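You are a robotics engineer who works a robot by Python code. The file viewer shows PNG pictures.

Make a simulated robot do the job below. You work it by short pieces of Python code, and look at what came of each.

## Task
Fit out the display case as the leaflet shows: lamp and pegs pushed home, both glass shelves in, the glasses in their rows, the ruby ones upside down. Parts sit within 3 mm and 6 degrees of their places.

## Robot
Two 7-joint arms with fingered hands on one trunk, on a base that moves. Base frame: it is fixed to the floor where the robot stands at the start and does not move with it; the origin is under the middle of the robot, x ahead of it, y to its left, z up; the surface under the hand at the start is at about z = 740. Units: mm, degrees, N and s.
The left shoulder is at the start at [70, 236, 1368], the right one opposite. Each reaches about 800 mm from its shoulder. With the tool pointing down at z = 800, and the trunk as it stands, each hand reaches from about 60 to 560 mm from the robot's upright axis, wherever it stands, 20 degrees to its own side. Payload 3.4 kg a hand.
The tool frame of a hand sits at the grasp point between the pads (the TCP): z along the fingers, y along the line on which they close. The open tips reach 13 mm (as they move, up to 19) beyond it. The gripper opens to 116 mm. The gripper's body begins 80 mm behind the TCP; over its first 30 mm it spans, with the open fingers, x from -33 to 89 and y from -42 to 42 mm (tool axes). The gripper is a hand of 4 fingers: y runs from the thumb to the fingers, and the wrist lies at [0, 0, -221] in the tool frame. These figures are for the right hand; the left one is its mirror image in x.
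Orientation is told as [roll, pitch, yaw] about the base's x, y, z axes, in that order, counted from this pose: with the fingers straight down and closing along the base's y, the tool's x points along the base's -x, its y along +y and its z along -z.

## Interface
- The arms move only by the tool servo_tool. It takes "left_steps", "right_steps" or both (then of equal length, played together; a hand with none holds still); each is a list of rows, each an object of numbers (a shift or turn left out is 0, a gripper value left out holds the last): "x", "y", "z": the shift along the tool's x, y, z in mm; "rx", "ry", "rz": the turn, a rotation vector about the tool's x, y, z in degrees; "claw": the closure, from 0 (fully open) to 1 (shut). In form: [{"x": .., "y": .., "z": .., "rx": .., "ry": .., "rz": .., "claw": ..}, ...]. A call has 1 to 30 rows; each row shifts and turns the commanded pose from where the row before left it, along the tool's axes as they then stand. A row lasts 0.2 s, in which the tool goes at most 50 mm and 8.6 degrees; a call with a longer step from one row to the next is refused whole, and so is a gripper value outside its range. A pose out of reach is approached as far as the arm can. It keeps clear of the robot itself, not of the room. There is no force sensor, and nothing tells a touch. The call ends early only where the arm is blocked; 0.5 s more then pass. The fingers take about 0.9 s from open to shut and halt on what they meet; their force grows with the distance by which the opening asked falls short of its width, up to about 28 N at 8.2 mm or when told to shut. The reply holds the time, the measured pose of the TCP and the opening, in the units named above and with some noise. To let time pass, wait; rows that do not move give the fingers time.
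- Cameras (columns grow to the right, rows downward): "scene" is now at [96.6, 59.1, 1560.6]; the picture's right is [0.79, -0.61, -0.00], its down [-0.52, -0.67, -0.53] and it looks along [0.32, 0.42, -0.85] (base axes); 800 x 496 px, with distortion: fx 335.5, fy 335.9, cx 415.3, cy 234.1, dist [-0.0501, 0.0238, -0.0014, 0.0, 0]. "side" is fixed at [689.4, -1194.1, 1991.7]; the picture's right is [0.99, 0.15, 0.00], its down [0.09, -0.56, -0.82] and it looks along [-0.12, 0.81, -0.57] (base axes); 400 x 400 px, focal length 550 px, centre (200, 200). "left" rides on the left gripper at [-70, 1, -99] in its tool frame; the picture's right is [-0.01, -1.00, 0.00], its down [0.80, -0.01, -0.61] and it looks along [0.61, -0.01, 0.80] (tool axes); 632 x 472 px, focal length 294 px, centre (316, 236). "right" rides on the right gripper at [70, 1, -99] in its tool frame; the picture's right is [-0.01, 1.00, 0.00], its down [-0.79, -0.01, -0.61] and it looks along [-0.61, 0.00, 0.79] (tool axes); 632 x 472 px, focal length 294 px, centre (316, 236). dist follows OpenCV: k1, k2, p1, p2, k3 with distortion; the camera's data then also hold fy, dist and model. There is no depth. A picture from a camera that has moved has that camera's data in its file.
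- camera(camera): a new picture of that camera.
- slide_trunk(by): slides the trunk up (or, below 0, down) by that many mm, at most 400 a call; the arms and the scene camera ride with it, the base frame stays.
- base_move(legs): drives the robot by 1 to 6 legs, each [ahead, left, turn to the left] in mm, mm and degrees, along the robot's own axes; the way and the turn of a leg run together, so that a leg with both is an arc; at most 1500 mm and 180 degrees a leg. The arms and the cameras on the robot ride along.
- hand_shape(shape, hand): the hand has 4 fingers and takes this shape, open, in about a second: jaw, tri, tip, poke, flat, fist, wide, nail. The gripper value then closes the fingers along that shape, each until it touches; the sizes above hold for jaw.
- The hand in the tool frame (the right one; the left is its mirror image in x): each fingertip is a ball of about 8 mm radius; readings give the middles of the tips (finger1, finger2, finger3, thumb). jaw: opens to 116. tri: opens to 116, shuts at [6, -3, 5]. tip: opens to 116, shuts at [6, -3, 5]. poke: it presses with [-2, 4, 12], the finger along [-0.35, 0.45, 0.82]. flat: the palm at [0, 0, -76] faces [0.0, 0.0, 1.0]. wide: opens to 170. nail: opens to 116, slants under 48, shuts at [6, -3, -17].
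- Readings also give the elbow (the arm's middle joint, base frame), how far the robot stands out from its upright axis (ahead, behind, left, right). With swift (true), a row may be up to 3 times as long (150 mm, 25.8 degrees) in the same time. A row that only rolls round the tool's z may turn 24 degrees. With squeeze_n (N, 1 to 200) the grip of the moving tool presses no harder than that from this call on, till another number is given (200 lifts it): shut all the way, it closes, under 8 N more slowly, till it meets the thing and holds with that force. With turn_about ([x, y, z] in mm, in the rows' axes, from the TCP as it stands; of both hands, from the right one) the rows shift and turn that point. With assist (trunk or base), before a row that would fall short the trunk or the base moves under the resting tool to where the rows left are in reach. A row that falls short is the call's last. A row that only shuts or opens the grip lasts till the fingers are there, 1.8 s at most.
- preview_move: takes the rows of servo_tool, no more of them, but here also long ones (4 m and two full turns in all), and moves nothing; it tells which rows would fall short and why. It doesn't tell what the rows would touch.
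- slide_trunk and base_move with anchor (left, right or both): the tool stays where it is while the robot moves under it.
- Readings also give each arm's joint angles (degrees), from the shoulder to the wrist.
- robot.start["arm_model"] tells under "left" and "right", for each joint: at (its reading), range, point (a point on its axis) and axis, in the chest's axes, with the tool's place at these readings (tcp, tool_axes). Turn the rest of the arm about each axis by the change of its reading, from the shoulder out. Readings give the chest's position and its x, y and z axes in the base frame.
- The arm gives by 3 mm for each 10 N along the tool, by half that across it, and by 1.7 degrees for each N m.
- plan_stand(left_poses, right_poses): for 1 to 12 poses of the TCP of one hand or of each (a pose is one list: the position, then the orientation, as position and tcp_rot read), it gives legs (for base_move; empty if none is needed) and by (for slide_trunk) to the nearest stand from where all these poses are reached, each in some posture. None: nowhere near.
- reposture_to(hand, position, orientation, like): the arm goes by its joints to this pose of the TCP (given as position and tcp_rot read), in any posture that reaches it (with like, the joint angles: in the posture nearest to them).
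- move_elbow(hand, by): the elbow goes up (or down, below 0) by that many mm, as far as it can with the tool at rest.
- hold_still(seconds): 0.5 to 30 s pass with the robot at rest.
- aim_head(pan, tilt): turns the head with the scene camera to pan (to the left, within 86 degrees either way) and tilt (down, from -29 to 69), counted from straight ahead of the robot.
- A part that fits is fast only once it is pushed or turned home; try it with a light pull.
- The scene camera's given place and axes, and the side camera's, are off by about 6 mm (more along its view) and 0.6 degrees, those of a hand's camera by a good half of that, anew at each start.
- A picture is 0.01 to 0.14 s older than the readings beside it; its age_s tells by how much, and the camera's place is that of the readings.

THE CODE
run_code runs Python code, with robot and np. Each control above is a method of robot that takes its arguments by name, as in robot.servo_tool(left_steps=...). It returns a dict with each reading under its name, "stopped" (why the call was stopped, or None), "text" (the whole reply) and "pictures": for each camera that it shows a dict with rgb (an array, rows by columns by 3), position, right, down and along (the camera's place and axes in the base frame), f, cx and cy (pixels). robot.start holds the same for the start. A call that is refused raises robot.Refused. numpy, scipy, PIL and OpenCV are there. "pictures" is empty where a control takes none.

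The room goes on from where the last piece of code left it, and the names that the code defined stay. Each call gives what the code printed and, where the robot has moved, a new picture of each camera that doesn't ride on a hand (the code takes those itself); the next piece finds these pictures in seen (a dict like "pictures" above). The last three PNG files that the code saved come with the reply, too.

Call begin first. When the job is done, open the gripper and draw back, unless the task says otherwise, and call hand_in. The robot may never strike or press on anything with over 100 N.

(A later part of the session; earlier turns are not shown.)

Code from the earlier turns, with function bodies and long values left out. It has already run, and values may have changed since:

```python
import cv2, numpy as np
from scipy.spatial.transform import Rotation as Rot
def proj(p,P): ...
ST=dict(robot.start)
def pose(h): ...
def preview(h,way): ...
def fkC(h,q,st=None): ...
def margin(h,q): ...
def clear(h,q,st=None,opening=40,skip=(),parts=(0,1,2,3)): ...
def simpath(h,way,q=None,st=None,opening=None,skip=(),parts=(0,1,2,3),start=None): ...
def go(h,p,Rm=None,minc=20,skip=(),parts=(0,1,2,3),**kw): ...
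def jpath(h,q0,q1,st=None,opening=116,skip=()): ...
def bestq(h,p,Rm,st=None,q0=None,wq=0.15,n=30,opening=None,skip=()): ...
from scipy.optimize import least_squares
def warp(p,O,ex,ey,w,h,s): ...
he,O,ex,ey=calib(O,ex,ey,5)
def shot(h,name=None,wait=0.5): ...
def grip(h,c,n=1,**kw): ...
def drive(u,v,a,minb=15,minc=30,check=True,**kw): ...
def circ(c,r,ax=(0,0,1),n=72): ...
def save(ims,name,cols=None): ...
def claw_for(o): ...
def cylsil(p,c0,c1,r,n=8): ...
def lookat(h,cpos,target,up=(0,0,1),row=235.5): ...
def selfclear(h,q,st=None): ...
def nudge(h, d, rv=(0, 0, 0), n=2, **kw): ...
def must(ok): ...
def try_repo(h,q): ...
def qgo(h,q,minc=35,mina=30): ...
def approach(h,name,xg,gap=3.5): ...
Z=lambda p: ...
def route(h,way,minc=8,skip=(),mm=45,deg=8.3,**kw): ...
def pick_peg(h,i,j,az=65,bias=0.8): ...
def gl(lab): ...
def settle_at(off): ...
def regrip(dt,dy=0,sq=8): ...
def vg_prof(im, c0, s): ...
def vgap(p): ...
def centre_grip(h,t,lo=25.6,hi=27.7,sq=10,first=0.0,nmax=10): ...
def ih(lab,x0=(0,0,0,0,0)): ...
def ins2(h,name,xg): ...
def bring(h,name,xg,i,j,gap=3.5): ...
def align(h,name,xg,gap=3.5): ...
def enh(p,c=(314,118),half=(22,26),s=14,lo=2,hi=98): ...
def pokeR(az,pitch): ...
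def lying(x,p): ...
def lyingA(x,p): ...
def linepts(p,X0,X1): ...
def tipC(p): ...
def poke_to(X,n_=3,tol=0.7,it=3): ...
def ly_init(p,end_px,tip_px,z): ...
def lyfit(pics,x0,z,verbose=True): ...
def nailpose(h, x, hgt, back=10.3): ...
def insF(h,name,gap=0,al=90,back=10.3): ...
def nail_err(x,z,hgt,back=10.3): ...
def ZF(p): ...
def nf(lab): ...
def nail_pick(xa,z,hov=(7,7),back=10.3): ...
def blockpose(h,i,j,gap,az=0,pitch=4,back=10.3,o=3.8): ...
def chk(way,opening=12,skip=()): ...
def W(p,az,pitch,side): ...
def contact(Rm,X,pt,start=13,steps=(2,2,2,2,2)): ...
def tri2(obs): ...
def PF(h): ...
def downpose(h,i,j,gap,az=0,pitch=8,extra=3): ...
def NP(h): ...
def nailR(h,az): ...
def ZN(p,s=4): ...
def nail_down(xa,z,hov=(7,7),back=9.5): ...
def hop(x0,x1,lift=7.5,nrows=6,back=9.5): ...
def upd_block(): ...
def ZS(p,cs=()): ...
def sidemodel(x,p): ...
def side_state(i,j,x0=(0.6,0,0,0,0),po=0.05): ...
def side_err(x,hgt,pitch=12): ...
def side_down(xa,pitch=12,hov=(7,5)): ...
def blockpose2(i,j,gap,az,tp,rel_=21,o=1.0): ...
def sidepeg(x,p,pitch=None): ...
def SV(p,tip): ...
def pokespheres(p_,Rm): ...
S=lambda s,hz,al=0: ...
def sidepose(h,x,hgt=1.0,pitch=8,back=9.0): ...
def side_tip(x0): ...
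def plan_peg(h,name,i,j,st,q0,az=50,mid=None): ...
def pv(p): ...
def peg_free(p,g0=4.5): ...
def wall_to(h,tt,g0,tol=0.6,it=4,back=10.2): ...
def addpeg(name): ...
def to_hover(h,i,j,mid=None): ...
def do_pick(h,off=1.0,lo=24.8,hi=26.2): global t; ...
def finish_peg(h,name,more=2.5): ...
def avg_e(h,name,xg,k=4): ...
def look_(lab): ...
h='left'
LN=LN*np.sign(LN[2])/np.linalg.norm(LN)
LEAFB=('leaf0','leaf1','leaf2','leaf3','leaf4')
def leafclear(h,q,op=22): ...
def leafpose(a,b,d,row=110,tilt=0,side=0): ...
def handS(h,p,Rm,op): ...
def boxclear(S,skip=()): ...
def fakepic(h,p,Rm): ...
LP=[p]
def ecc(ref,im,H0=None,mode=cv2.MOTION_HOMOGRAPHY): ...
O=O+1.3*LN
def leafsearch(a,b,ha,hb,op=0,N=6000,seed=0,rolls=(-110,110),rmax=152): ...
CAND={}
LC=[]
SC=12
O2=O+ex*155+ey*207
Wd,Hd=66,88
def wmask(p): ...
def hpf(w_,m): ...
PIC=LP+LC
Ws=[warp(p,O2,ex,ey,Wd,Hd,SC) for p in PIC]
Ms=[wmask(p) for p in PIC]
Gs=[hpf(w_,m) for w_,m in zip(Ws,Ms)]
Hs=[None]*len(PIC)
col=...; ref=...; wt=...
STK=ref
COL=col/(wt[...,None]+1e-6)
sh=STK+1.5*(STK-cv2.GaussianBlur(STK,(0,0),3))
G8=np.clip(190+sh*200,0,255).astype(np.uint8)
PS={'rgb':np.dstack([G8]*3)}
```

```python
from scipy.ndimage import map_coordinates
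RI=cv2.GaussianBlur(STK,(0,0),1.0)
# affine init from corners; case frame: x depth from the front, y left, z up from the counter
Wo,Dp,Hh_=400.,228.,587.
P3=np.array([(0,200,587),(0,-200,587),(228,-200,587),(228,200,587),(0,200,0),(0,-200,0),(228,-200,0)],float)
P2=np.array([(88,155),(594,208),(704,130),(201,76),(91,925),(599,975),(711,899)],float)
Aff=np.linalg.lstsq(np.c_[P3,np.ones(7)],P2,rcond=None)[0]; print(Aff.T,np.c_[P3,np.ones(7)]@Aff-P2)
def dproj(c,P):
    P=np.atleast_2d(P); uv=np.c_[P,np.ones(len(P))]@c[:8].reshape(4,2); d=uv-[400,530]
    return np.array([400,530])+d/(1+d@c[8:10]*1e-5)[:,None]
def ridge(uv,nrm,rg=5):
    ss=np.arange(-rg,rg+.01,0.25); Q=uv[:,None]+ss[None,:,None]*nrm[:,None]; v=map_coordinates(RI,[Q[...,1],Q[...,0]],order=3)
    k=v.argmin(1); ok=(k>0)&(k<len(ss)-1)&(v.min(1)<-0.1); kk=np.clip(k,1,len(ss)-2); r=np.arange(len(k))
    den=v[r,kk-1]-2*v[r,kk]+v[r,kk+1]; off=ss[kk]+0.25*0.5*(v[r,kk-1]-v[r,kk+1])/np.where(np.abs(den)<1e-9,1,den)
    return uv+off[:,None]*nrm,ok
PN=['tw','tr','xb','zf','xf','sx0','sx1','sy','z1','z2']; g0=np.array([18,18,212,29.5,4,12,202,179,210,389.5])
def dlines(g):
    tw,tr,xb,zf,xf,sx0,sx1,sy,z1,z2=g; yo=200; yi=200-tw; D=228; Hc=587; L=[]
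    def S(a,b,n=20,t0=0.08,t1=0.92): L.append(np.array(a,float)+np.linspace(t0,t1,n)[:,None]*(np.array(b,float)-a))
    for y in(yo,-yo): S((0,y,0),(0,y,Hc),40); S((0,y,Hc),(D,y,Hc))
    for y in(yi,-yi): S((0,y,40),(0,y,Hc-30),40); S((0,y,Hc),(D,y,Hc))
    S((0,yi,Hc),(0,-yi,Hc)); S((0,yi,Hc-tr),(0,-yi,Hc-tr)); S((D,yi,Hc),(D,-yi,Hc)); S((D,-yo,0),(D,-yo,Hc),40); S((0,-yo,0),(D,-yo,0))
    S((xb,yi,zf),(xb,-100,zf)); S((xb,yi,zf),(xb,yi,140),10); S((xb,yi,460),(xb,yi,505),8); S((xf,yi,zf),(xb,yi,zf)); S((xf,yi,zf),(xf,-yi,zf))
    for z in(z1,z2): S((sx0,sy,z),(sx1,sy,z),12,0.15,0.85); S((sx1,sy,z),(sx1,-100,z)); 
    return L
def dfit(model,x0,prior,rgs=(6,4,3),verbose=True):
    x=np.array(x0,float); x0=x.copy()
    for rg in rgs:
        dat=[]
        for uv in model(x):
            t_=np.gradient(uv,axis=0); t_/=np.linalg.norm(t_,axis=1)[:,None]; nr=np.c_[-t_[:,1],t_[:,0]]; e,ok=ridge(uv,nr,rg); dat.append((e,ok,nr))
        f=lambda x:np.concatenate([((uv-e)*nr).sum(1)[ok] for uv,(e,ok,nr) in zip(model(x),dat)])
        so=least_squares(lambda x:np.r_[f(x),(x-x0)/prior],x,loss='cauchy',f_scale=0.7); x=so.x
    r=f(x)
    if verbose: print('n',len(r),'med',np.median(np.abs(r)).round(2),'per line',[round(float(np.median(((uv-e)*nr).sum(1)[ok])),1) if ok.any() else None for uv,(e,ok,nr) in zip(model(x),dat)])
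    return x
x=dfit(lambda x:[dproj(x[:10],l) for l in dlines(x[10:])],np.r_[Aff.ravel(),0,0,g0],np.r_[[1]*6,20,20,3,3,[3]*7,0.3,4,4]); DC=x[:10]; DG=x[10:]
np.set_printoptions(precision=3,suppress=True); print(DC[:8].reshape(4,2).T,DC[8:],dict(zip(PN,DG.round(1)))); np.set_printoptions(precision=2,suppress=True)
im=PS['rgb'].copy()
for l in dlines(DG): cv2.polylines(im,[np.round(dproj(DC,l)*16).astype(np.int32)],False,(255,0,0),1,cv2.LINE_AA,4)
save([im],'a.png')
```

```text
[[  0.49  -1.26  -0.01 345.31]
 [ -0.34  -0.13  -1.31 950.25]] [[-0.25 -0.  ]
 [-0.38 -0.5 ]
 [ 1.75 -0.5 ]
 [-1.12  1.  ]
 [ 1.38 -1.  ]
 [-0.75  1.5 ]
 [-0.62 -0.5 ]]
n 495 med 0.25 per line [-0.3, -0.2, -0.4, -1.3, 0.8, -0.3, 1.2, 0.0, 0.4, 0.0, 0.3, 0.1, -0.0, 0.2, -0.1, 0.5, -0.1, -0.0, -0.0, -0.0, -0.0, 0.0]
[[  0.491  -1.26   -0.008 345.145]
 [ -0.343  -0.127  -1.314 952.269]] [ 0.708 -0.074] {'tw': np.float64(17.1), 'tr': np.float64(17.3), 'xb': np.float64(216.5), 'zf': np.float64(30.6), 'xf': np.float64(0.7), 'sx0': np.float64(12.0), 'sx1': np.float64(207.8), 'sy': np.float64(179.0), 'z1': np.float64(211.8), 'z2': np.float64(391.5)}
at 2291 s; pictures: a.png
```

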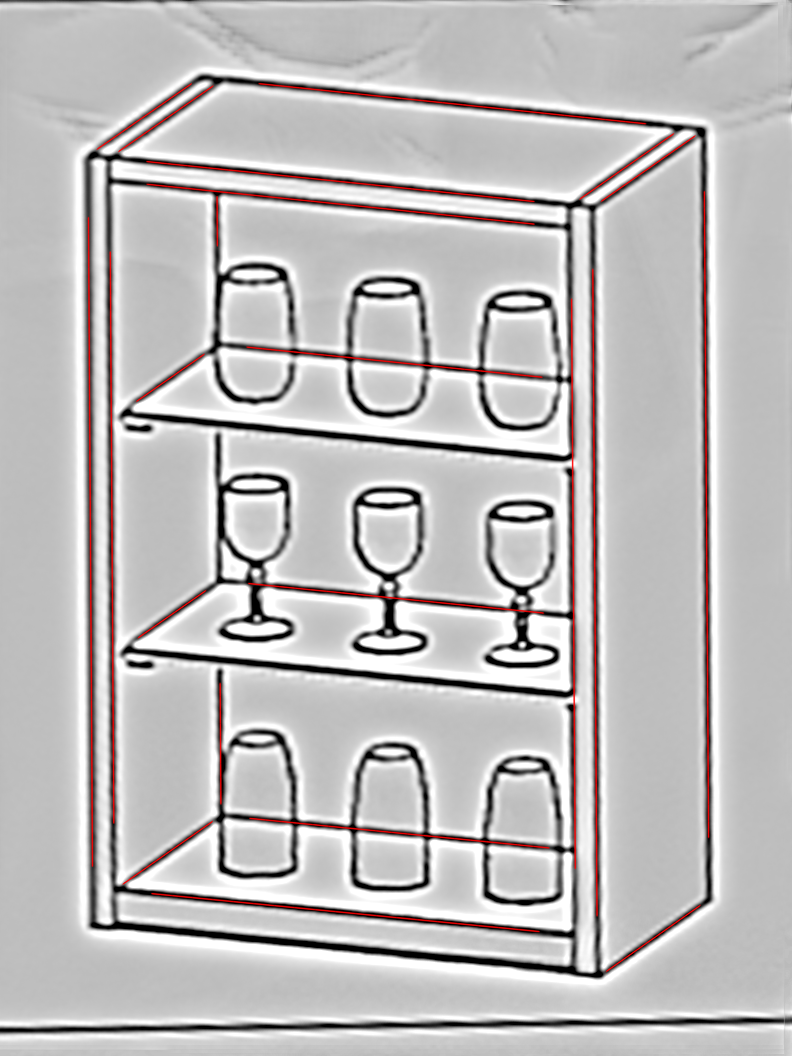

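```python
def dcirc(c,r,t0=0,t1=360,n=60):
    t_=np.radians(np.linspace(t0,t1,n)); return np.c_[c[0]+r*np.cos(t_),c[1]+r*np.sin(t_),np.full(n,c[2])]
def solve_yz(uv,x_):   # y,z for a given depth
    return least_squares(lambda k:dproj(DC,(x_,k[0],k[1]))[0]-uv,[0,300]).x
RES={}
init={'amber':[(254,274),(386,288),(519,301)],'wine':[(255,484),(387,498),(520,511)],'ruby':[(257,738),(390,752),(523,765)],'foot':[(256,628),(389,641),(522,654)]}
rad={'amber':22,'wine':23,'ruby':18,'foot':26}; im=PS['rgb'].copy()
for kind in init:
    for k,uv in enumerate(init[kind]):
        y_,z_=solve_yz(np.array(uv,float),92.5); rng_=(-100,-300) if kind=='foot' else (0,360)
        m=lambda x:[dproj(DC,dcirc((92.5,x[0],x[1]),x[2],*rng_))]
        x=dfit(m,[y_,z_,rad[kind]],np.array([5,5,5.]),rgs=(4,3,3),verbose=False); RES[kind,k]=x; print(kind,k,'y,z,r at x=92.5',x)
        cv2.polylines(im,[np.round(m(x)[0]*16).astype(np.int32)],False,(255,0,0),1,cv2.LINE_AA,4)
# outlines: middle between the two side lines
for kind,rows,hw in(('amber',(25,112),(30,46)),('wine',(15,62),(24,40)),('ruby',(18,112),(28,44))):
    for k,uv in enumerate(init[kind]):
        ys=[]
        for r_ in np.arange(uv[1]+rows[0],uv[1]+rows[1],2.0):
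            c=(hw[0]+hw[1])/2; e,ok=ridge(np.array([[uv[0]-c,r_],[uv[0]+c,r_]]),np.array([[1.,0],[1,0]]),(hw[1]-hw[0])/2)
            if ok.all(): ys.append(solve_yz(e.mean(0),92.5)[0])
        print(kind,k,'outline y',np.median(ys).round(2),np.std(ys).round(2),len(ys))
# profile across the shelf's front edge
for z in DG[8:10]:
    P=np.c_[np.full(60,18.),np.linspace(150,-150,60),np.full(60,z)]; uv=dproj(DC,P); ss=np.arange(-8,16,1.0)
    print(z,np.round([map_coordinates(STK,[uv[:,1]+s_,uv[:,0]],order=3).mean() for s_ in ss],2))
P=np.c_[np.full(60,0.),np.linspace(150,-150,60),np.full(60,587-17.3)]; uv=dproj(DC,P); print('thin',np.round([map_coordinates(STK,[uv[:,1]+s_,uv[:,0]],order=3).mean() for s_ in ss],2))
save([im],'a.png')
```

```text
amber 0 y,z,r at x=92.5 [106.22 481.77  22.16]
amber 1 y,z,r at x=92.5 [  0.49 481.83  21.97]
amber 2 y,z,r at x=92.5 [-105.01  481.71   21.59]
wine 0 y,z,r at x=92.5 [105.78 322.07  22.11]
wine 1 y,z,r at x=92.5 [  0.28 321.97  21.79]
wine 2 y,z,r at x=92.5 [-105.16  321.92   21.78]
ruby 0 y,z,r at x=92.5 [105.73 128.72  17.62]
ruby 1 y,z,r at x=92.5 [ -0.25 128.54  17.54]
ruby 2 y,z,r at x=92.5 [-105.14  128.41   17.72]
foot 0 y,z,r at x=92.5 [104.81 211.66  25.22]
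foot 1 y,z,r at x=92.5 [ -0.84 211.74  25.56]
foot 2 y,z,r at x=92.5 [-106.3   212.11   26.35]
amber 0 outline y 105.22 0.31 42
amber 1 outline y -0.17 0.4 44
amber 2 outline y -105.45 0.3 40
wine 0 outline y 106.44 0.53 24
wine 1 outline y 0.08 0.24 23
wine 2 outline y -105.2 0.23 24
ruby 0 outline y 105.21 0.52 47
ruby 1 outline y 0.04 0.43 47
ruby 2 outline y -105.35 0.42 47
211.78947875210238 [ 0.3   0.32  0.35  0.37  0.37  0.34  0.28  0.16  0.   -0.21 -0.45 -0.68 -0.85 -0.88 -0.77 -0.59 -0.38 -0.21 -0.07  0.03  0.08  0.11  0.12  0.11]
391.5179060538542 [ 0.27  0.3   0.32  0.34  0.35  0.32  0.26  0.16  0.01 -0.19 -0.42 -0.65 -0.82 -0.87 -0.78 -0.61 -0.41 -0.24 -0.1   0.01  0.07  0.1   0.11  0.11]
thin [ 0.2   0.18  0.13  0.04 -0.09 -0.24 -0.4  -0.53 -0.58 -0.53 -0.4  -0.25 -0.1   0.02  0.1   0.15  0.16  0.16  0.15  0.13  0.11  0.09  0.08  0.07]
at 2291 s; pictures: a.png
```

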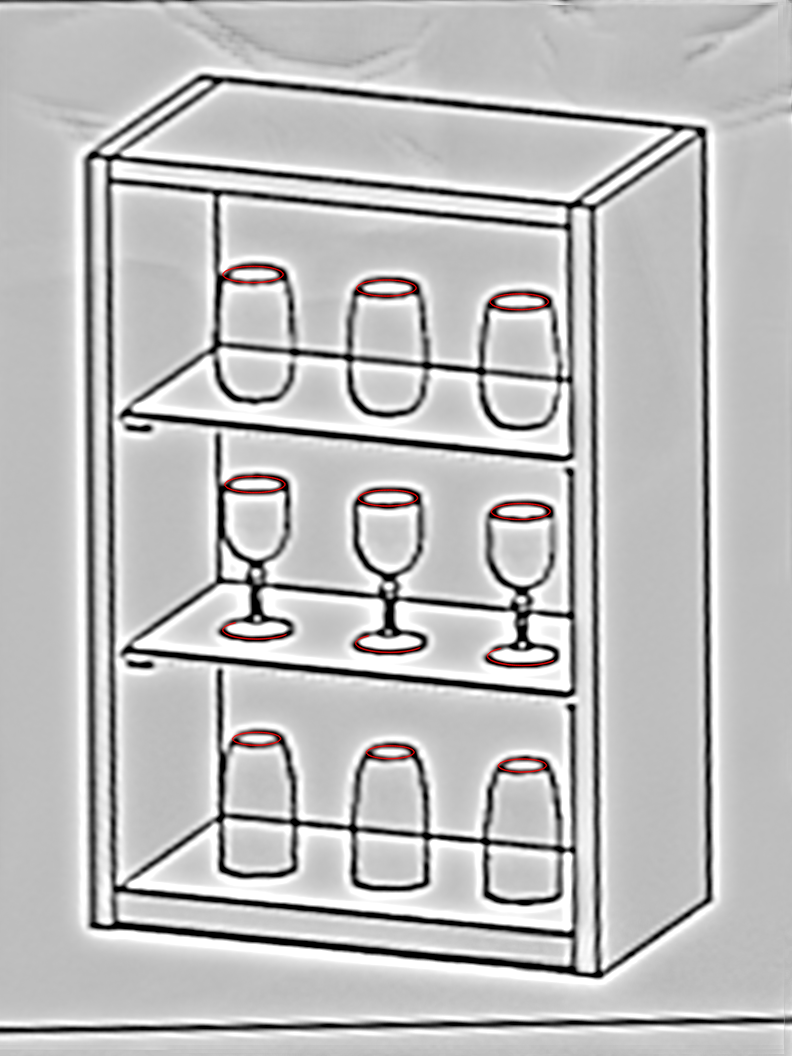

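```python
p0,Ra=pose(h); must(go(h,p0+60*LN+[0,0,60],minc=10,skip=LEAFB,quiet=True)); grip(h,0,n=1,squeeze_n=200)
must(drive(-200,313,0,minc=15))
CV_=[]
views=[((300,300,1020),(600,20,860)),((330,230,900),(600,20,830)),((280,120,960),(600,95,830)),((330,250,1200),(600,0,1100)),((300,420,1150),(560,280,1150)),((380,470,1330),(560,290,1280))]
q0=np.array(ST['left_joint angles'],float); plan=[]
for cp,tg in views:
    best=None
    for up in[(0,0,1),(0,1,0),(0,-1,0),(0,0,-1),(0,1,1),(0,-1,1),(0,1,-1),(0,-1,-1)]:
        pp,Rm=lookat(h,np.array(cp,float),tg,up,row=150); q=bestq(h,pp,Rm,q0=q0,opening=116,n=4)
        if q is None: continue
        c=clear(h,q,None,116)[0]; sc=min(c,40)+min(margin(h,q),20)-0.15*np.abs(q-q0).max()
        if best is None or sc>best[0]: best=(sc,up,q,c)
    print(cp,best and (best[1],np.round(best[2]),best[3],jpath(h,q0,best[2]))); 
    if best: plan.append(best[2]); q0=best[2]
```

```text
base [-201.44  310.06    0.4 ]
(300, 300, 1020) ((0, 1, 0), array([ 64.,  11., -85.,  96.,   5., -66., -97.]), 57.7, (6.6, 'case_l', 3))
(330, 230, 900) ((0, 1, -1), array([ 53.,  -7., -78.,  60.,  -4., -45., -65.]), 60.2, (56.0, 'case_l', 3))
(280, 120, 960) ((0, -1, -1), array([ 52., -11., -68.,  65.,   4., -56.,  19.]), 88.3, (58.7, 'case_l', 3))
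(330, 250, 1200) ((0, 1, -1), array([ 96.,   2., -79.,  76.,  51., -63., -77.]), 39.5, (39.5, 'case_t', 3))
(300, 420, 1150) ((0, 1, -1), array([ 86.,  37., -82., 117.,  20., -68., -58.]), 55.8, (-7.4, 'case_l', 3))
(380, 470, 1330) ((0, 1, 0), array([ 109.,   40.,  -85.,   99.,   54.,  -47., -120.]), 50.6, (36.7, 'case_l', 3))
at 2296 s; pictures: scene, side
```

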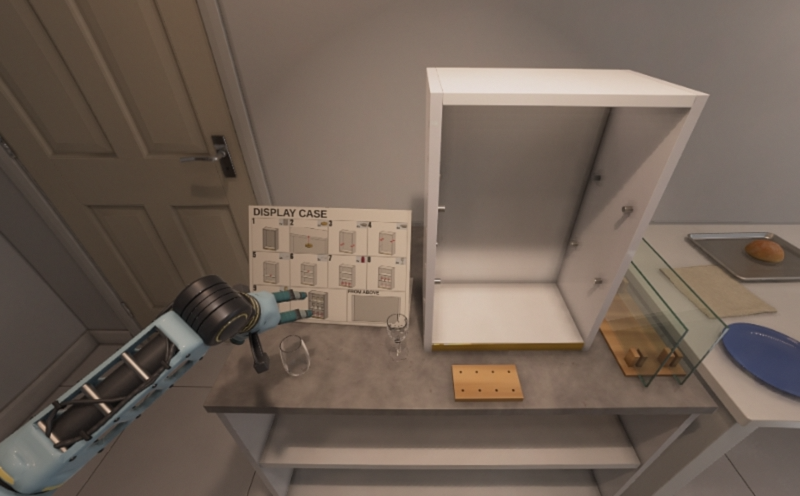

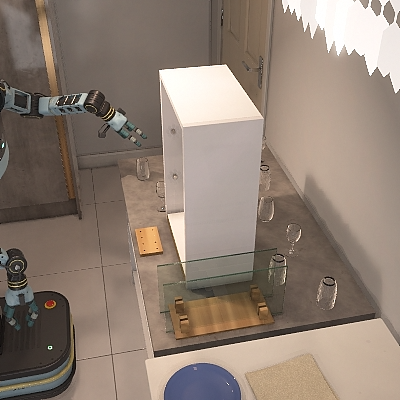

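```python
def travel(h,p,Rm,minc=20,skip=(),q=None,mm=40,deg=7.5,vias=None,**kw):
    p0,Ra=pose(h); Rh=Ra@Rot.from_rotvec(0.5*Rot.from_matrix(Ra.T@Rm).as_rotvec()).as_matrix()
    c0=min(clear(h,np.array(ST[h+'_joint angles'],float),None,ST[h+'_opening'],skip)[0]-3,minc)
    for off in vias or [None,(-40,0,20),(0,0,60),(-80,0,40),(-40,0,100),(-130,0,60),(-80,0,140)]:
        for way in ([[(p,Rm)]] if off is None else [[((p0+p)/2+off,Rh),(p,Rm)],[(p0+off,Ra),(p+off,Rm),(p,Rm)]]):
            ok,c,qq,m_=simpath(h,way,skip=skip)
            if ok and c[0]>=c0 and m_>3 and preview(h,way).startswith('every row'): return route(h,way,minc=c0,skip=skip,mm=mm,deg=deg,**kw)
    if q is not None: return qgo(h,q)
    print('travel: no route'); return False
for q in plan:
    pp,Rm,_,_=fkC(h,q)
    if travel(h,pp,Rm,q=q): CV_.append(shot(h))
save([p['rgb'] for p in CV_],'a.png',cols=3)
```

```text
q [ 51. -11. -66.  65.   2. -57.  17.] f 1
at 2317 s; pictures: scene, side, a.png
```

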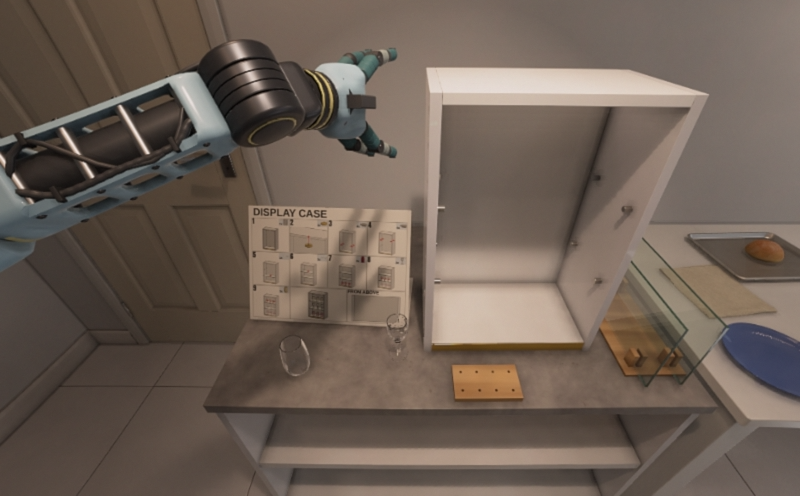

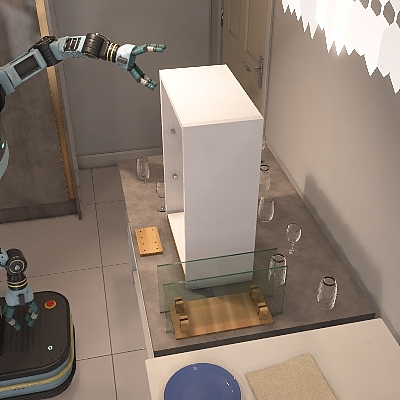

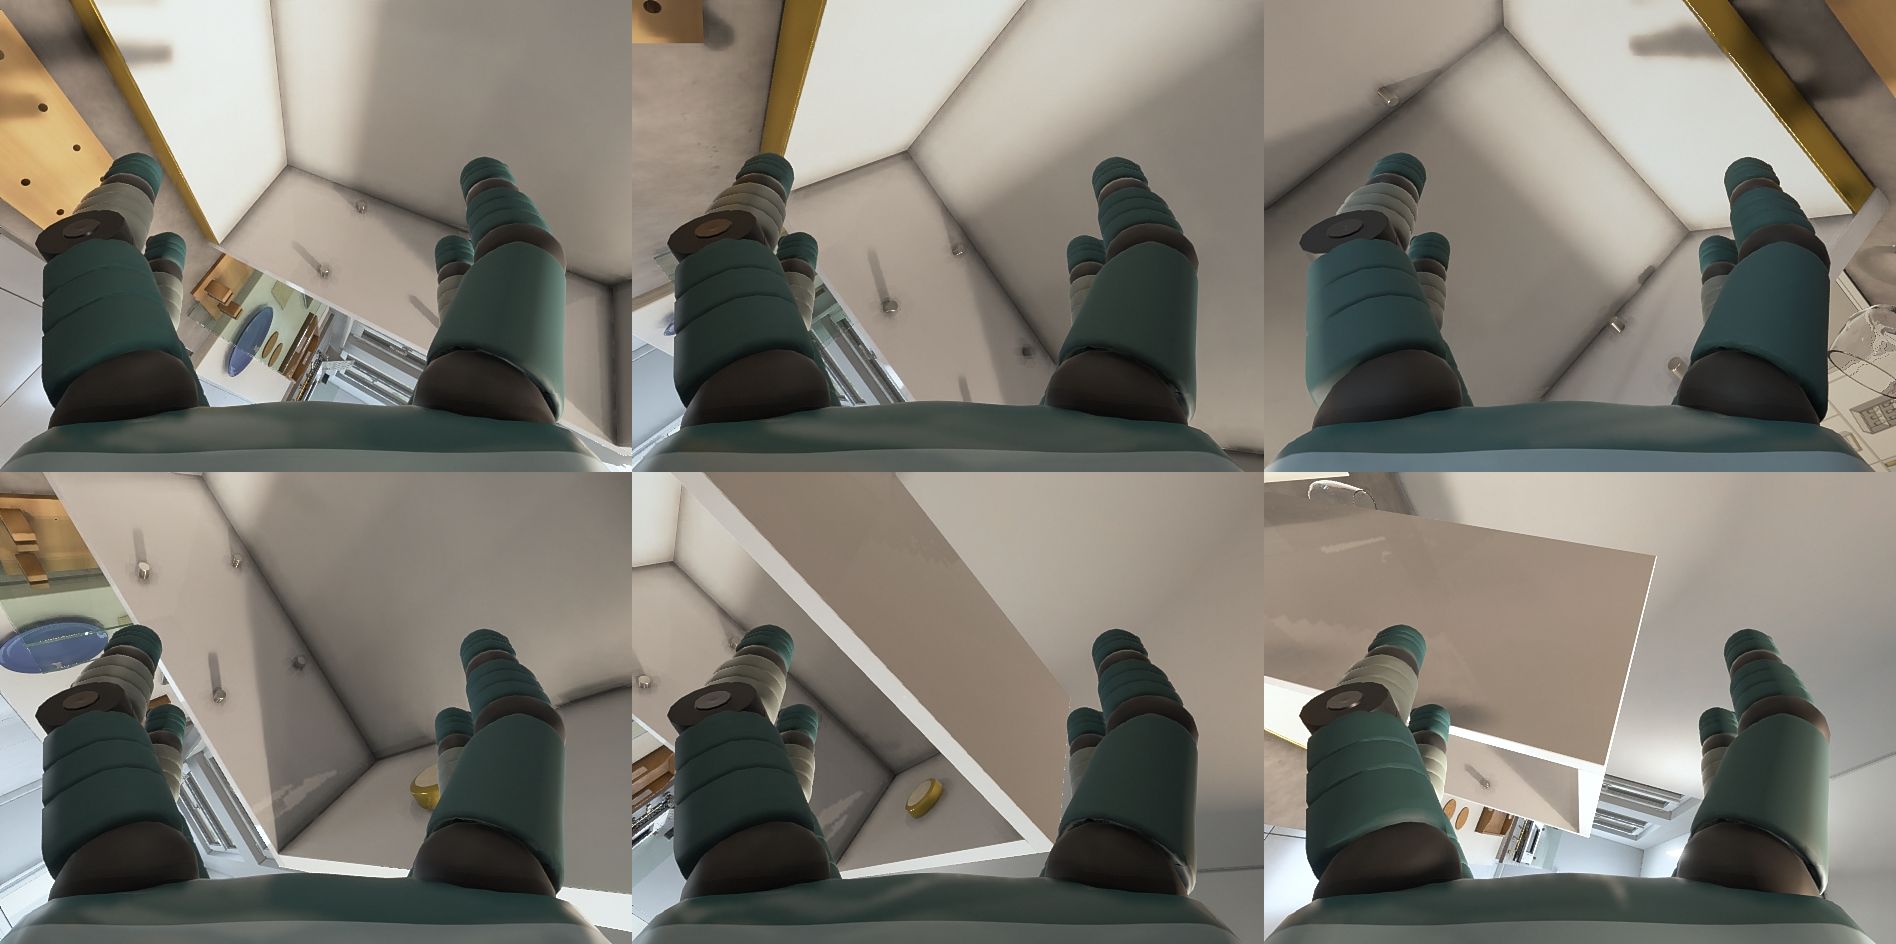

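```python
def planviews(h,views,row=150,op=116,ups=[(0,0,1),(0,1,0),(0,-1,0),(0,0,-1),(0,1,1),(0,-1,1),(0,1,-1),(0,-1,-1)]):
    q0=np.array(ST[h+'_joint angles'],float); plan=[]
    for cp,tg in views:
        best=None
        for up in ups:
            pp,Rm=lookat(h,np.array(cp,float),tg,up,row=row); q=bestq(h,pp,Rm,q0=q0,opening=op,n=4)
            if q is None: continue
            c=clear(h,q,None,op)[0]; sc=min(c,40)+min(margin(h,q),20)-0.15*np.abs(q-q0).max()-max(0,60-selfclear(h,q))
            if best is None or sc>best[0]: best=(sc,up,q,c)
        print(cp,best and (best[1],np.round(best[2]),best[3],jpath(h,q0,best[2])))
        if best and best[3]>12: plan.append(best[2]); q0=best[2]
    return plan
h='right'; grip(h,0,n=1,squeeze_n=200)
plan=planviews(h,[((290,-100,1020),(600,170,860)),((330,-40,900),(600,170,830)),((290,60,1000),(560,95,800)),((330,-50,1200),(600,190,1100)),((300,95,1150),(600,95,1250))])
for q in plan:
    pp,Rm,_,_=fkC(h,q)
    if travel(h,pp,Rm,q=q): CV_.append(shot(h))
save([p['rgb'] for p in CV_[6:]],'a.png',cols=3)
```

```text
(290, -100, 1020) ((0, -1, 1), array([ -5.,  11.,  25., 103.,  82., -51.,  66.]), 52.6, (32.7, 'counter', 3))
(330, -40, 900) ((0, -1, 0), array([  1.,   0.,  14.,  95.,  55., -36., 126.]), 52.4, (52.4, 'case_f', 3))
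(290, 60, 1000) ((0, 0, 1), array([-10.,  12.,  -2., 110.,  14., -25.,  88.]), 99.9, (52.4, 'case_f', 3))
(330, -50, 1200) ((0, -1, 1), array([ 11.,  29.,  11., 115.,  68., -43., 104.]), 61.1, (55.8, 'case_r', 3))
(300, 95, 1150) ((0, 1, 1), array([ 13.,  26.,  -9., 102.,  14.,  13.,  52.]), 84.1, (23.5, 'pegRFU', 3))
  q [  1.  -1.  14.  96.  55. -37. 125.] f 1
at 2338 s; pictures: scene, side, a.png
```

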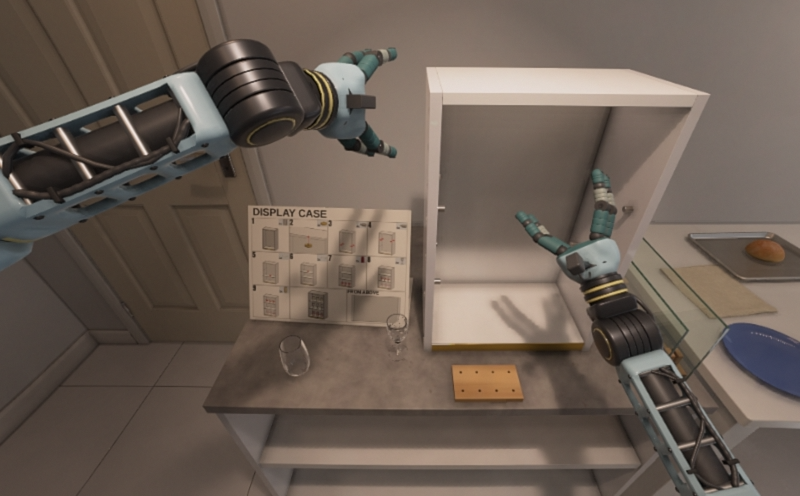

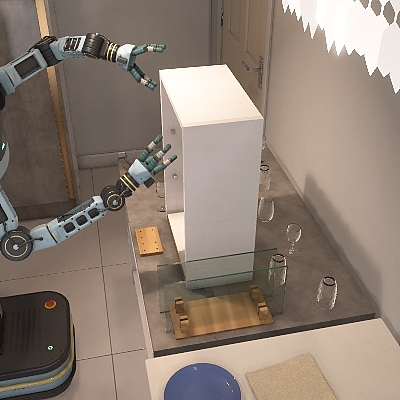

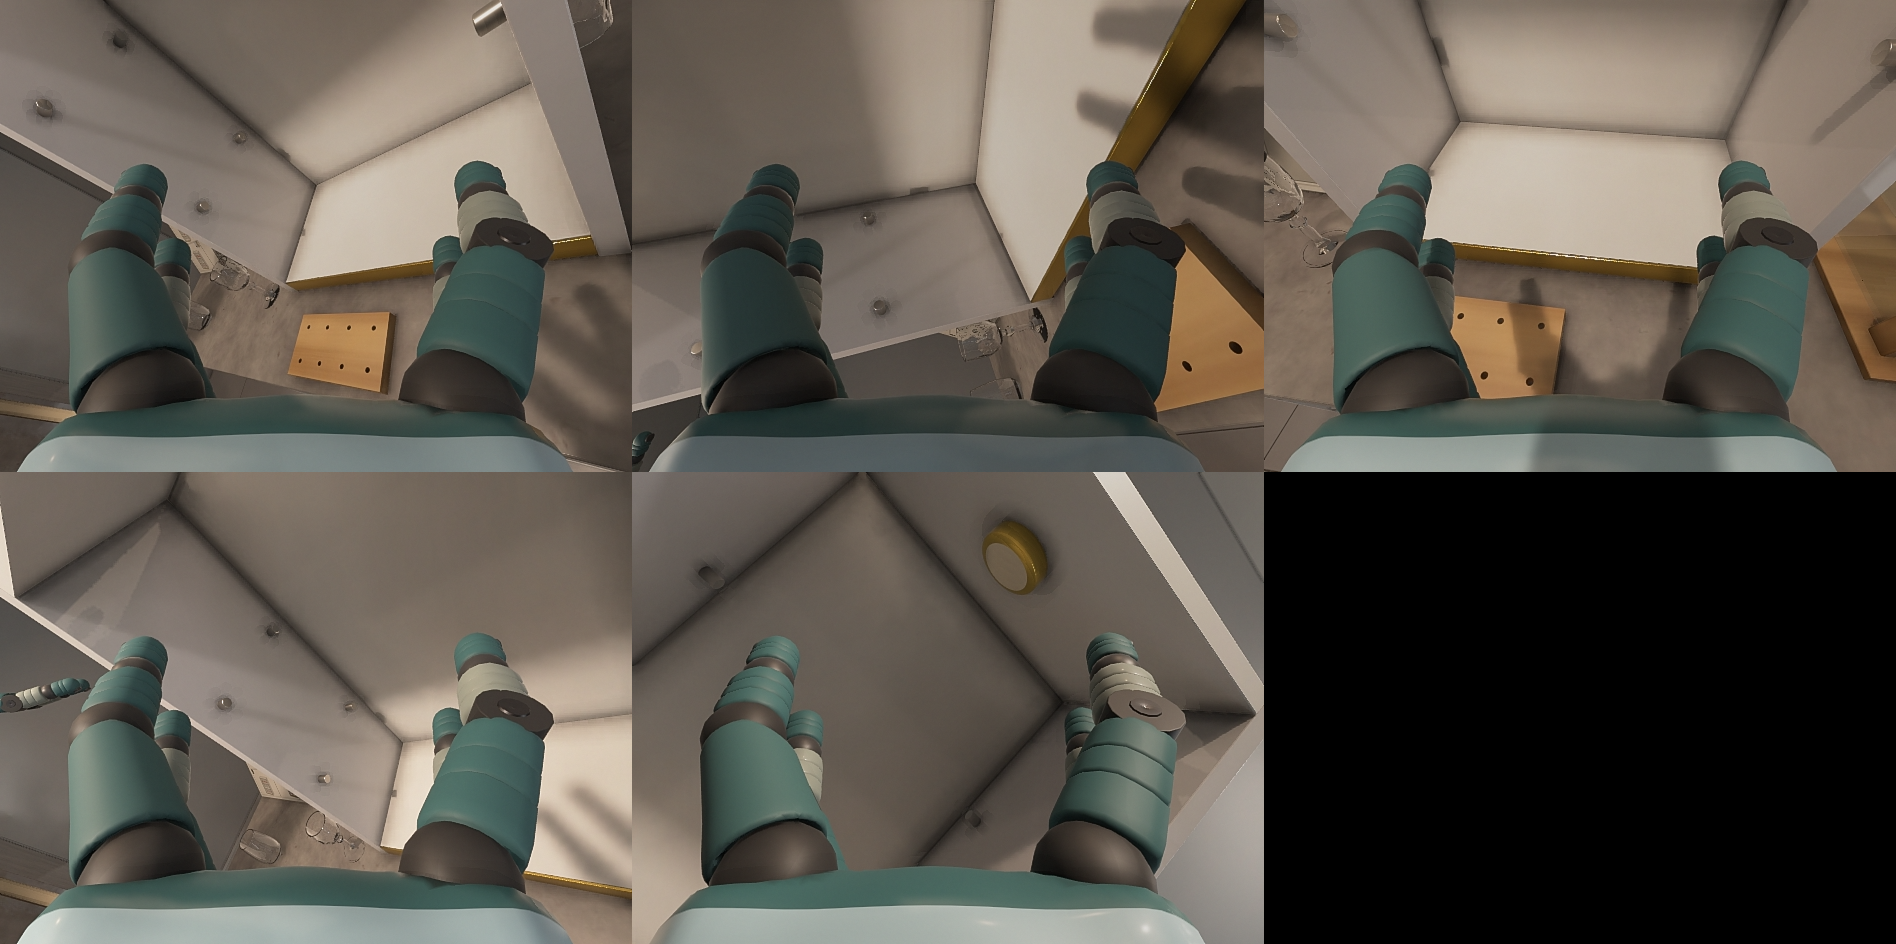

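```python
CN=['u0','v0','yaw','yi','tw','D','xb','xf','zf','zr','zt','z0','px1','px2','pz1','pz2','xr']
c0=np.array([439.5,95.2,0.33,182.3,18,228,213,4,769.5,1309,1327,740,36.5,171.7,938.25,1117.8,0])
def cframe(c):
    a=np.radians(c[2]); A=np.array([[np.cos(a),-np.sin(a),0],[np.sin(a),np.cos(a),0],[0,0,1]]); return np.array([c[0],c[1],0]),A
def cvis(c,P,cam_):
    o,A=cframe(c); P=(P-o)@A; C_=(cam_-o)@A; u0,v0,yaw,yi,tw,D,xb,xf,zf,zr,zt,z0=c[:12]; yo=yi+tw; vis=np.ones(len(P),bool); d=C_-P; d=np.where(np.abs(d)<1e-9,1e-9,d)
    for lo,hi in[((0,yi,z0),(D,yo,zt)),((0,-yo,z0),(D,-yi,zt)),((xf,-yo,z0),(D,yo,zf)),((c[16],-yo,zr),(D,yo,zt)),((xb,-yo,z0),(D,yo,zt))]:
        t1=(np.array(lo)+0.3-P)/d; t2=(np.array(hi)-0.3-P)/d; tn=np.minimum(t1,t2).max(1); tf=np.maximum(t1,t2).min(1); vis&=~((tn<tf)&(tf>0)&(tn<1))
    return vis
def handmask(p,uv):
    x_,y_=uv[:,0],uv[:,1]
    if p['h']=='right': x_=x_-(15*(x_<315))
    bad=((x_>28)&(x_<205)&(y_>148))|((x_>395)&(x_<572)&(y_>150))|(y_>388)|(x_<4)|(x_>627)|(y_<4)
    return ~bad
def ccurves(c,p):
    o,A=cframe(c); u0,v0,yaw,yi,tw,D,xb,xf,zf,zr,zt,z0,px1,px2,pz1,pz2,xr=c; yo=yi+tw; L=[]
    def S(a,b,kind,nm,n=40): L.append((o+(np.array(a,float)+np.linspace(0.04,0.96,n)[:,None]*(np.array(b,float)-a))@A.T,kind,nm))
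    for s in(1,-1):
        S((0,s*yo,z0),(0,s*yo,zt),'e','fo%d'%s,70); S((0,s*yi,zf),(0,s*yi,zr),'e','fi%d'%s,70); S((0,s*yo,zt),(D,s*yo,zt),'e','ts%d'%s); S((D,s*yo,1010),(D,s*yo,zt),'e','bo%d'%s)
        S((xf,s*yi,zf),(xb,s*yi,zf),'r','fs%d'%s); S((xb,s*yi,zf),(xb,s*yi,zr),'r','bv%d'%s,30); S((0,s*yi,zr),(xb,s*yi,zr),'r','rs%d'%s,15)
        for px in(px1,px2):
            for pz in(pz1,pz2):
                c1=o+A@np.array([px,s*yi,pz]); c2=o+A@np.array([px,s*(yi-14.7),pz])
                for cu in cylsil(p,c1,c2,5.9,4): L.append((cu,'p','peg'))
                L.append((circ(c2,5.8,A[:,1],17),'p','peg'))
    S((0,-yo,zt),(0,yo,zt),'e','tf'); S((xr,-yi,zr),(xr,yi,zr),'e','rf'); S((xf,-yi,zf),(xf,yi,zf),'e','ff',60); S((xf,-yi,z0),(xf,yi,z0),'e','fb'); S((xb,-yi,zf),(xb,yi,zf),'r','bf',60); S((xb,-yi,zr),(xb,yi,zr),'r','br',20)
    return L
def adjp(p,d):
    q={k:p[k] for k in('f','cx','cy')}; Rr=Rot.from_rotvec(np.radians(d[3:])).as_matrix(); q['position']=p['position']+d[:3]
    for k in('right','down','along'): q[k]=Rr@p[k]
    return q
def findedge(im,uv,kind,rg):
    t_=np.gradient(uv,axis=0); t_/=np.linalg.norm(t_,axis=1)[:,None]+1e-9; nr=np.c_[-t_[:,1],t_[:,0]]
    ss=np.arange(-rg-2,rg+2.01,0.25); v=0
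    for a in((-1.5,0,1.5) if kind!='p' else (0,)):
        Q=uv[:,None]+ss[None,:,None]*nr[:,None]+a*t_[:,None]; v=v+np.stack([map_coordinates(im[...,k],[Q[...,1],Q[...,0]],order=1,mode='nearest') for k in range(3)],-1)
    v/=3 if kind!='p' else 1
    if kind=='r': g_=v.mean(2); g=np.minimum(g_[:,16:],g_[:,:-16])-g_[:,8:-8]+0.15*(g_[:,16:]+g_[:,:-16]-2*g_[:,8:-8]); thr=2
    else: g=np.linalg.norm(v[:,11:-5]-v[:,5:-11],axis=2); thr=7
    s2_=ss[8:-8]; k=(g*np.exp(-0.5*(s2_/(rg*1.5))**2)).argmax(1); ok=(g[np.arange(len(k)),k]>thr)&(k>0)&(k<g.shape[1]-1)
    return ok,uv+s2_[k][:,None]*nr,nr
def casefit(pics,c,D6=None,rgs=(5,3,2),sp=0.8,sr=0.15,prior=None):
    D6=np.zeros((len(pics),6)) if D6 is None else D6; sm=[cv2.GaussianBlur(p['rgb'].astype(np.float32),(0,0),0.5) for p in pics]; nc=len(c); cc=c.copy()
    prior=np.array([9,9,2,5,3,9,9,5,3,5,5,2,5,5,5,5,3]) if prior is None else prior
    for rg in rgs:
        dat=[]
        for p,im,d in zip(pics,sm,D6):
            q=adjp(p,d); dd=[]
            for cu,kind,nm in ccurves(c,q):
                front=(cu-q['position'])@q['along']>30; uv=proj(q,cu); m=front&cvis(c,cu,q['position'])&handmask(p,uv)
                if m.sum()<3: dd.append(None); continue
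                uv=np.where(front[:,None],uv,0); ok,e,nr=findedge(im,np.clip(uv,-2000,2000),kind,rg); dd.append((ok&m,e,nr,nm,0.6 if kind=='p' or nm[:2] in('bv','rs','br') else 1))
            dat.append(dd)
        def rv(c,k,d):
            q=adjp(pics[k],d); return np.concatenate([(((proj(q,cu[a[0]])-a[1][a[0]])*a[2][a[0]]).sum(1)*a[4] if a[0].sum()>1 else np.zeros(0)) for (cu,_,_),a in zip(ccurves(c,q),dat[k]) if a is not None])
        for it in range(3):
            N=nc+6*len(pics); Hm_=np.zeros((N,N)); g=np.zeros(N)
            for k in range(len(pics)):
                r=rv(c,k,D6[k]); J=np.array([(rv(c+np.eye(nc)[a]*0.01,k,D6[k])-r)/0.01 for a in range(nc)]+[(rv(c,k,D6[k]+np.eye(6)[a]*0.01)-r)/0.01 for a in range(6)]).T
                w=1/(1+(r/0.5)**2)/(0.4**2)/6; idx=np.r_[np.arange(nc),nc+6*k+np.arange(6)]; Hm_[np.ix_(idx,idx)]+=J.T@(J*w[:,None]); g[idx]+=J.T@(w*r)
            pr=np.r_[prior,np.tile([sp]*3+[sr]*3,len(pics))]; xx=np.r_[c-cc,D6.ravel()]; Hm_+=np.diag(1/pr**2); g+=xx/pr**2; dx=-np.linalg.solve(Hm_,g); c=c+dx[:nc]; D6=D6+dx[nc:].reshape(-1,6)
    sd=np.sqrt(np.diag(np.linalg.inv(Hm_)))[:nc]; r=np.concatenate([rv(c,k,D6[k]) for k in range(len(pics))])
    print('n',len(r),'med',np.median(np.abs(r)).round(2)); print({k:(round(float(a),1),round(float(s),1)) for k,a,s in zip(CN,c,sd)},'yaw',c[2]); return c,D6,dat
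CC,D6,dat=casefit(CV_,c0); print(D6)
```

```text
n 2464 med 0.19
{'u0': (443.5, 0.3), 'v0': (94.4, 0.3), 'yaw': (0.3, 0.1), 'yi': (182.8, 0.3), 'tw': (17.9, 0.1), 'D': (219.8, 0.9), 'xb': (208.6, 0.4), 'xf': (1.5, 0.2), 'zf': (770.7, 0.5), 'zr': (1309.8, 0.4), 'zt': (1326.7, 0.5), 'z0': (739.6, 0.6), 'px1': (35.1, 0.2), 'px2': (170.4, 0.4), 'pz1': (937.4, 0.4), 'pz2': (1117.8, 0.4), 'xr': (-2.0, 0.3)} yaw 0.2910865569883495
[[-0.43 -0.2   0.05  0.06  0.01  0.02]
 [ 0.36 -0.37  0.75  0.03 -0.08 -0.06]
 [ 0.85  0.07  0.39  0.08 -0.09 -0.07]
 [ 0.19  0.08  0.39 -0.07 -0.06  0.04]
 [-0.68  0.73  0.8   0.02 -0.11  0.06]
 [ 0.47  0.11 -0.63  0.17 -0.05  0.1 ]
 [-0.5  -0.03 -1.04 -0.05 -0.   -0.04]
 [ 0.26 -0.36  0.59 -0.15 -0.12 -0.03]
 [-0.17  0.15 -0.63  0.01 -0.08  0.03]
 [-0.13 -0.1  -0.05 -0.12 -0.05 -0.04]
 [-0.26 -0.07 -0.64  0.05  0.05  0.04]]
at 2338 s; pictures: none, as the robot has not moved
```

```python
c1=CC.copy(); c1[16]=0
CC,D6,dat=casefit(CV_,c1,D6,rgs=(3,2,1.5))
from collections import defaultdict
for k,p in enumerate(CV_):
    q=adjp(p,D6[k]); o_=defaultdict(list)
    for (cu,_,_),a in zip(ccurves(CC,q),dat[k]):
        if a is not None and a[0].sum()>3 and a[3]!='peg': o_[a[3]]=(int(a[0].sum()),round(float(np.median(((proj(q,cu[a[0]])-a[1][a[0]])*a[2][a[0]]).sum(1))),1))
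    print(k,dict(o_))
def covl(k,s=1.5,gain=1.0):
    p=CV_[k]; q=adjp(p,D6[k]); im=np.clip(cv2.resize(p['rgb'],None,fx=s,fy=s,interpolation=cv2.INTER_CUBIC)*gain,0,255).astype(np.uint8)
    for (cu,_,_),a in zip(ccurves(CC,q),dat[k]):
        if a is None: continue
        for uv in proj(q,cu[a[0]]): cv2.circle(im,tuple(np.round(((uv+0.5)*s-0.5)*16).astype(int).tolist()),16,(255,0,0),-1,cv2.LINE_AA,4)
    return im[:int(400*s)]
save([covl(0),covl(5),covl(6,gain=1.4),covl(4)],'a.png',cols=2)
```

```text
n 2430 med 0.19
{'u0': (443.8, 0.3), 'v0': (94.3, 0.3), 'yaw': (0.3, 0.1), 'yi': (182.9, 0.3), 'tw': (18.0, 0.1), 'D': (219.5, 1.0), 'xb': (208.4, 0.4), 'xf': (1.2, 0.2), 'zf': (770.4, 0.5), 'zr': (1309.7, 0.4), 'zt': (1326.7, 0.5), 'z0': (739.2, 0.6), 'px1': (35.1, 0.2), 'px2': (170.3, 0.4), 'pz1': (937.4, 0.4), 'pz2': (1117.9, 0.4), 'xr': (-1.7, 0.4)} yaw 0.3294931210771192
0 {'fo-1': (39, -0.0), 'fi-1': (35, 0.0), 'fs-1': (40, -0.0), 'bv-1': (14, -0.3), 'rs-1': (7, -0.5), 'ff': (32, 0.0), 'fb': (15, -0.2), 'bf': (42, -0.0)}
1 {'fo-1': (14, 0.0), 'fi-1': (18, 0.0), 'fs-1': (25, 0.0), 'bv-1': (18, 0.4), 'ff': (22, 0.0), 'fb': (17, -0.0), 'bf': (40, 0.0)}
2 {'fo1': (8, -0.2), 'bv1': (13, -1.0), 'fs-1': (6, 0.0), 'bv-1': (15, 0.5), 'ff': (24, 0.0), 'fb': (13, 0.2), 'bf': (51, -0.0)}
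3 {'fo-1': (46, -0.0), 'fi-1': (39, 0.0), 'bv-1': (30, 0.2), 'rs-1': (15, 0.2), 'rf': (12, -0.2), 'br': (4, 0.5)}
4 {'fo1': (36, 0.0), 'fi1': (39, -0.0), 'bo1': (29, -0.0), 'fo-1': (5, -0.0), 'fi-1': (5, -0.0), 'fs-1': (10, -0.0), 'bv-1': (16, -0.4), 'rs-1': (14, 0.2), 'rf': (18, 0.0), 'bf': (24, -0.0), 'br': (8, 0.5)}
5 {'fo1': (12, 0.0), 'fi1': (12, -0.5), 'ts1': (40, 0.2), 'bo1': (40, -0.0), 'fo-1': (21, 0.3), 'fi-1': (27, -0.7), 'ts-1': (35, -0.0), 'tf': (35, -0.5), 'rf': (40, 0.0), 'ff': (8, 0.2)}
6 {'fo1': (18, -0.0), 'fi1': (9, -0.5), 'fs1': (40, 0.0), 'bv1': (22, 0.2), 'fo-1': (22, 0.0), 'fi-1': (18, -0.2), 'ff': (33, -0.0), 'fb': (21, 0.2), 'bf': (59, -0.0)}
7 {'fo1': (26, 0.1), 'fi1': (22, -0.3), 'fs1': (40, 0.1), 'bv1': (12, 0.1), 'ff': (12, 0.2), 'bf': (38, 0.0)}
8 {'fs1': (12, -0.0), 'bv1': (7, 0.5), 'fo-1': (7, -0.0), 'fs-1': (4, -0.0), 'bv-1': (8, 0.1), 'ff': (29, -0.3), 'fb': (21, -0.0), 'bf': (60, 0.1)}
9 {'fo1': (42, 0.2), 'fi1': (44, -0.2), 'fs1': (27, -0.0), 'bv1': (29, -0.2), 'rs1': (15, -0.0), 'ff': (4, -0.2), 'bf': (9, -0.2)}
10 {'bv1': (15, -0.3), 'fo-1': (8, 0.1), 'fi-1': (5, -0.0), 'bv-1': (11, 0.7), 'br': (15, -0.1)}
at 2338 s; pictures: a.png
```

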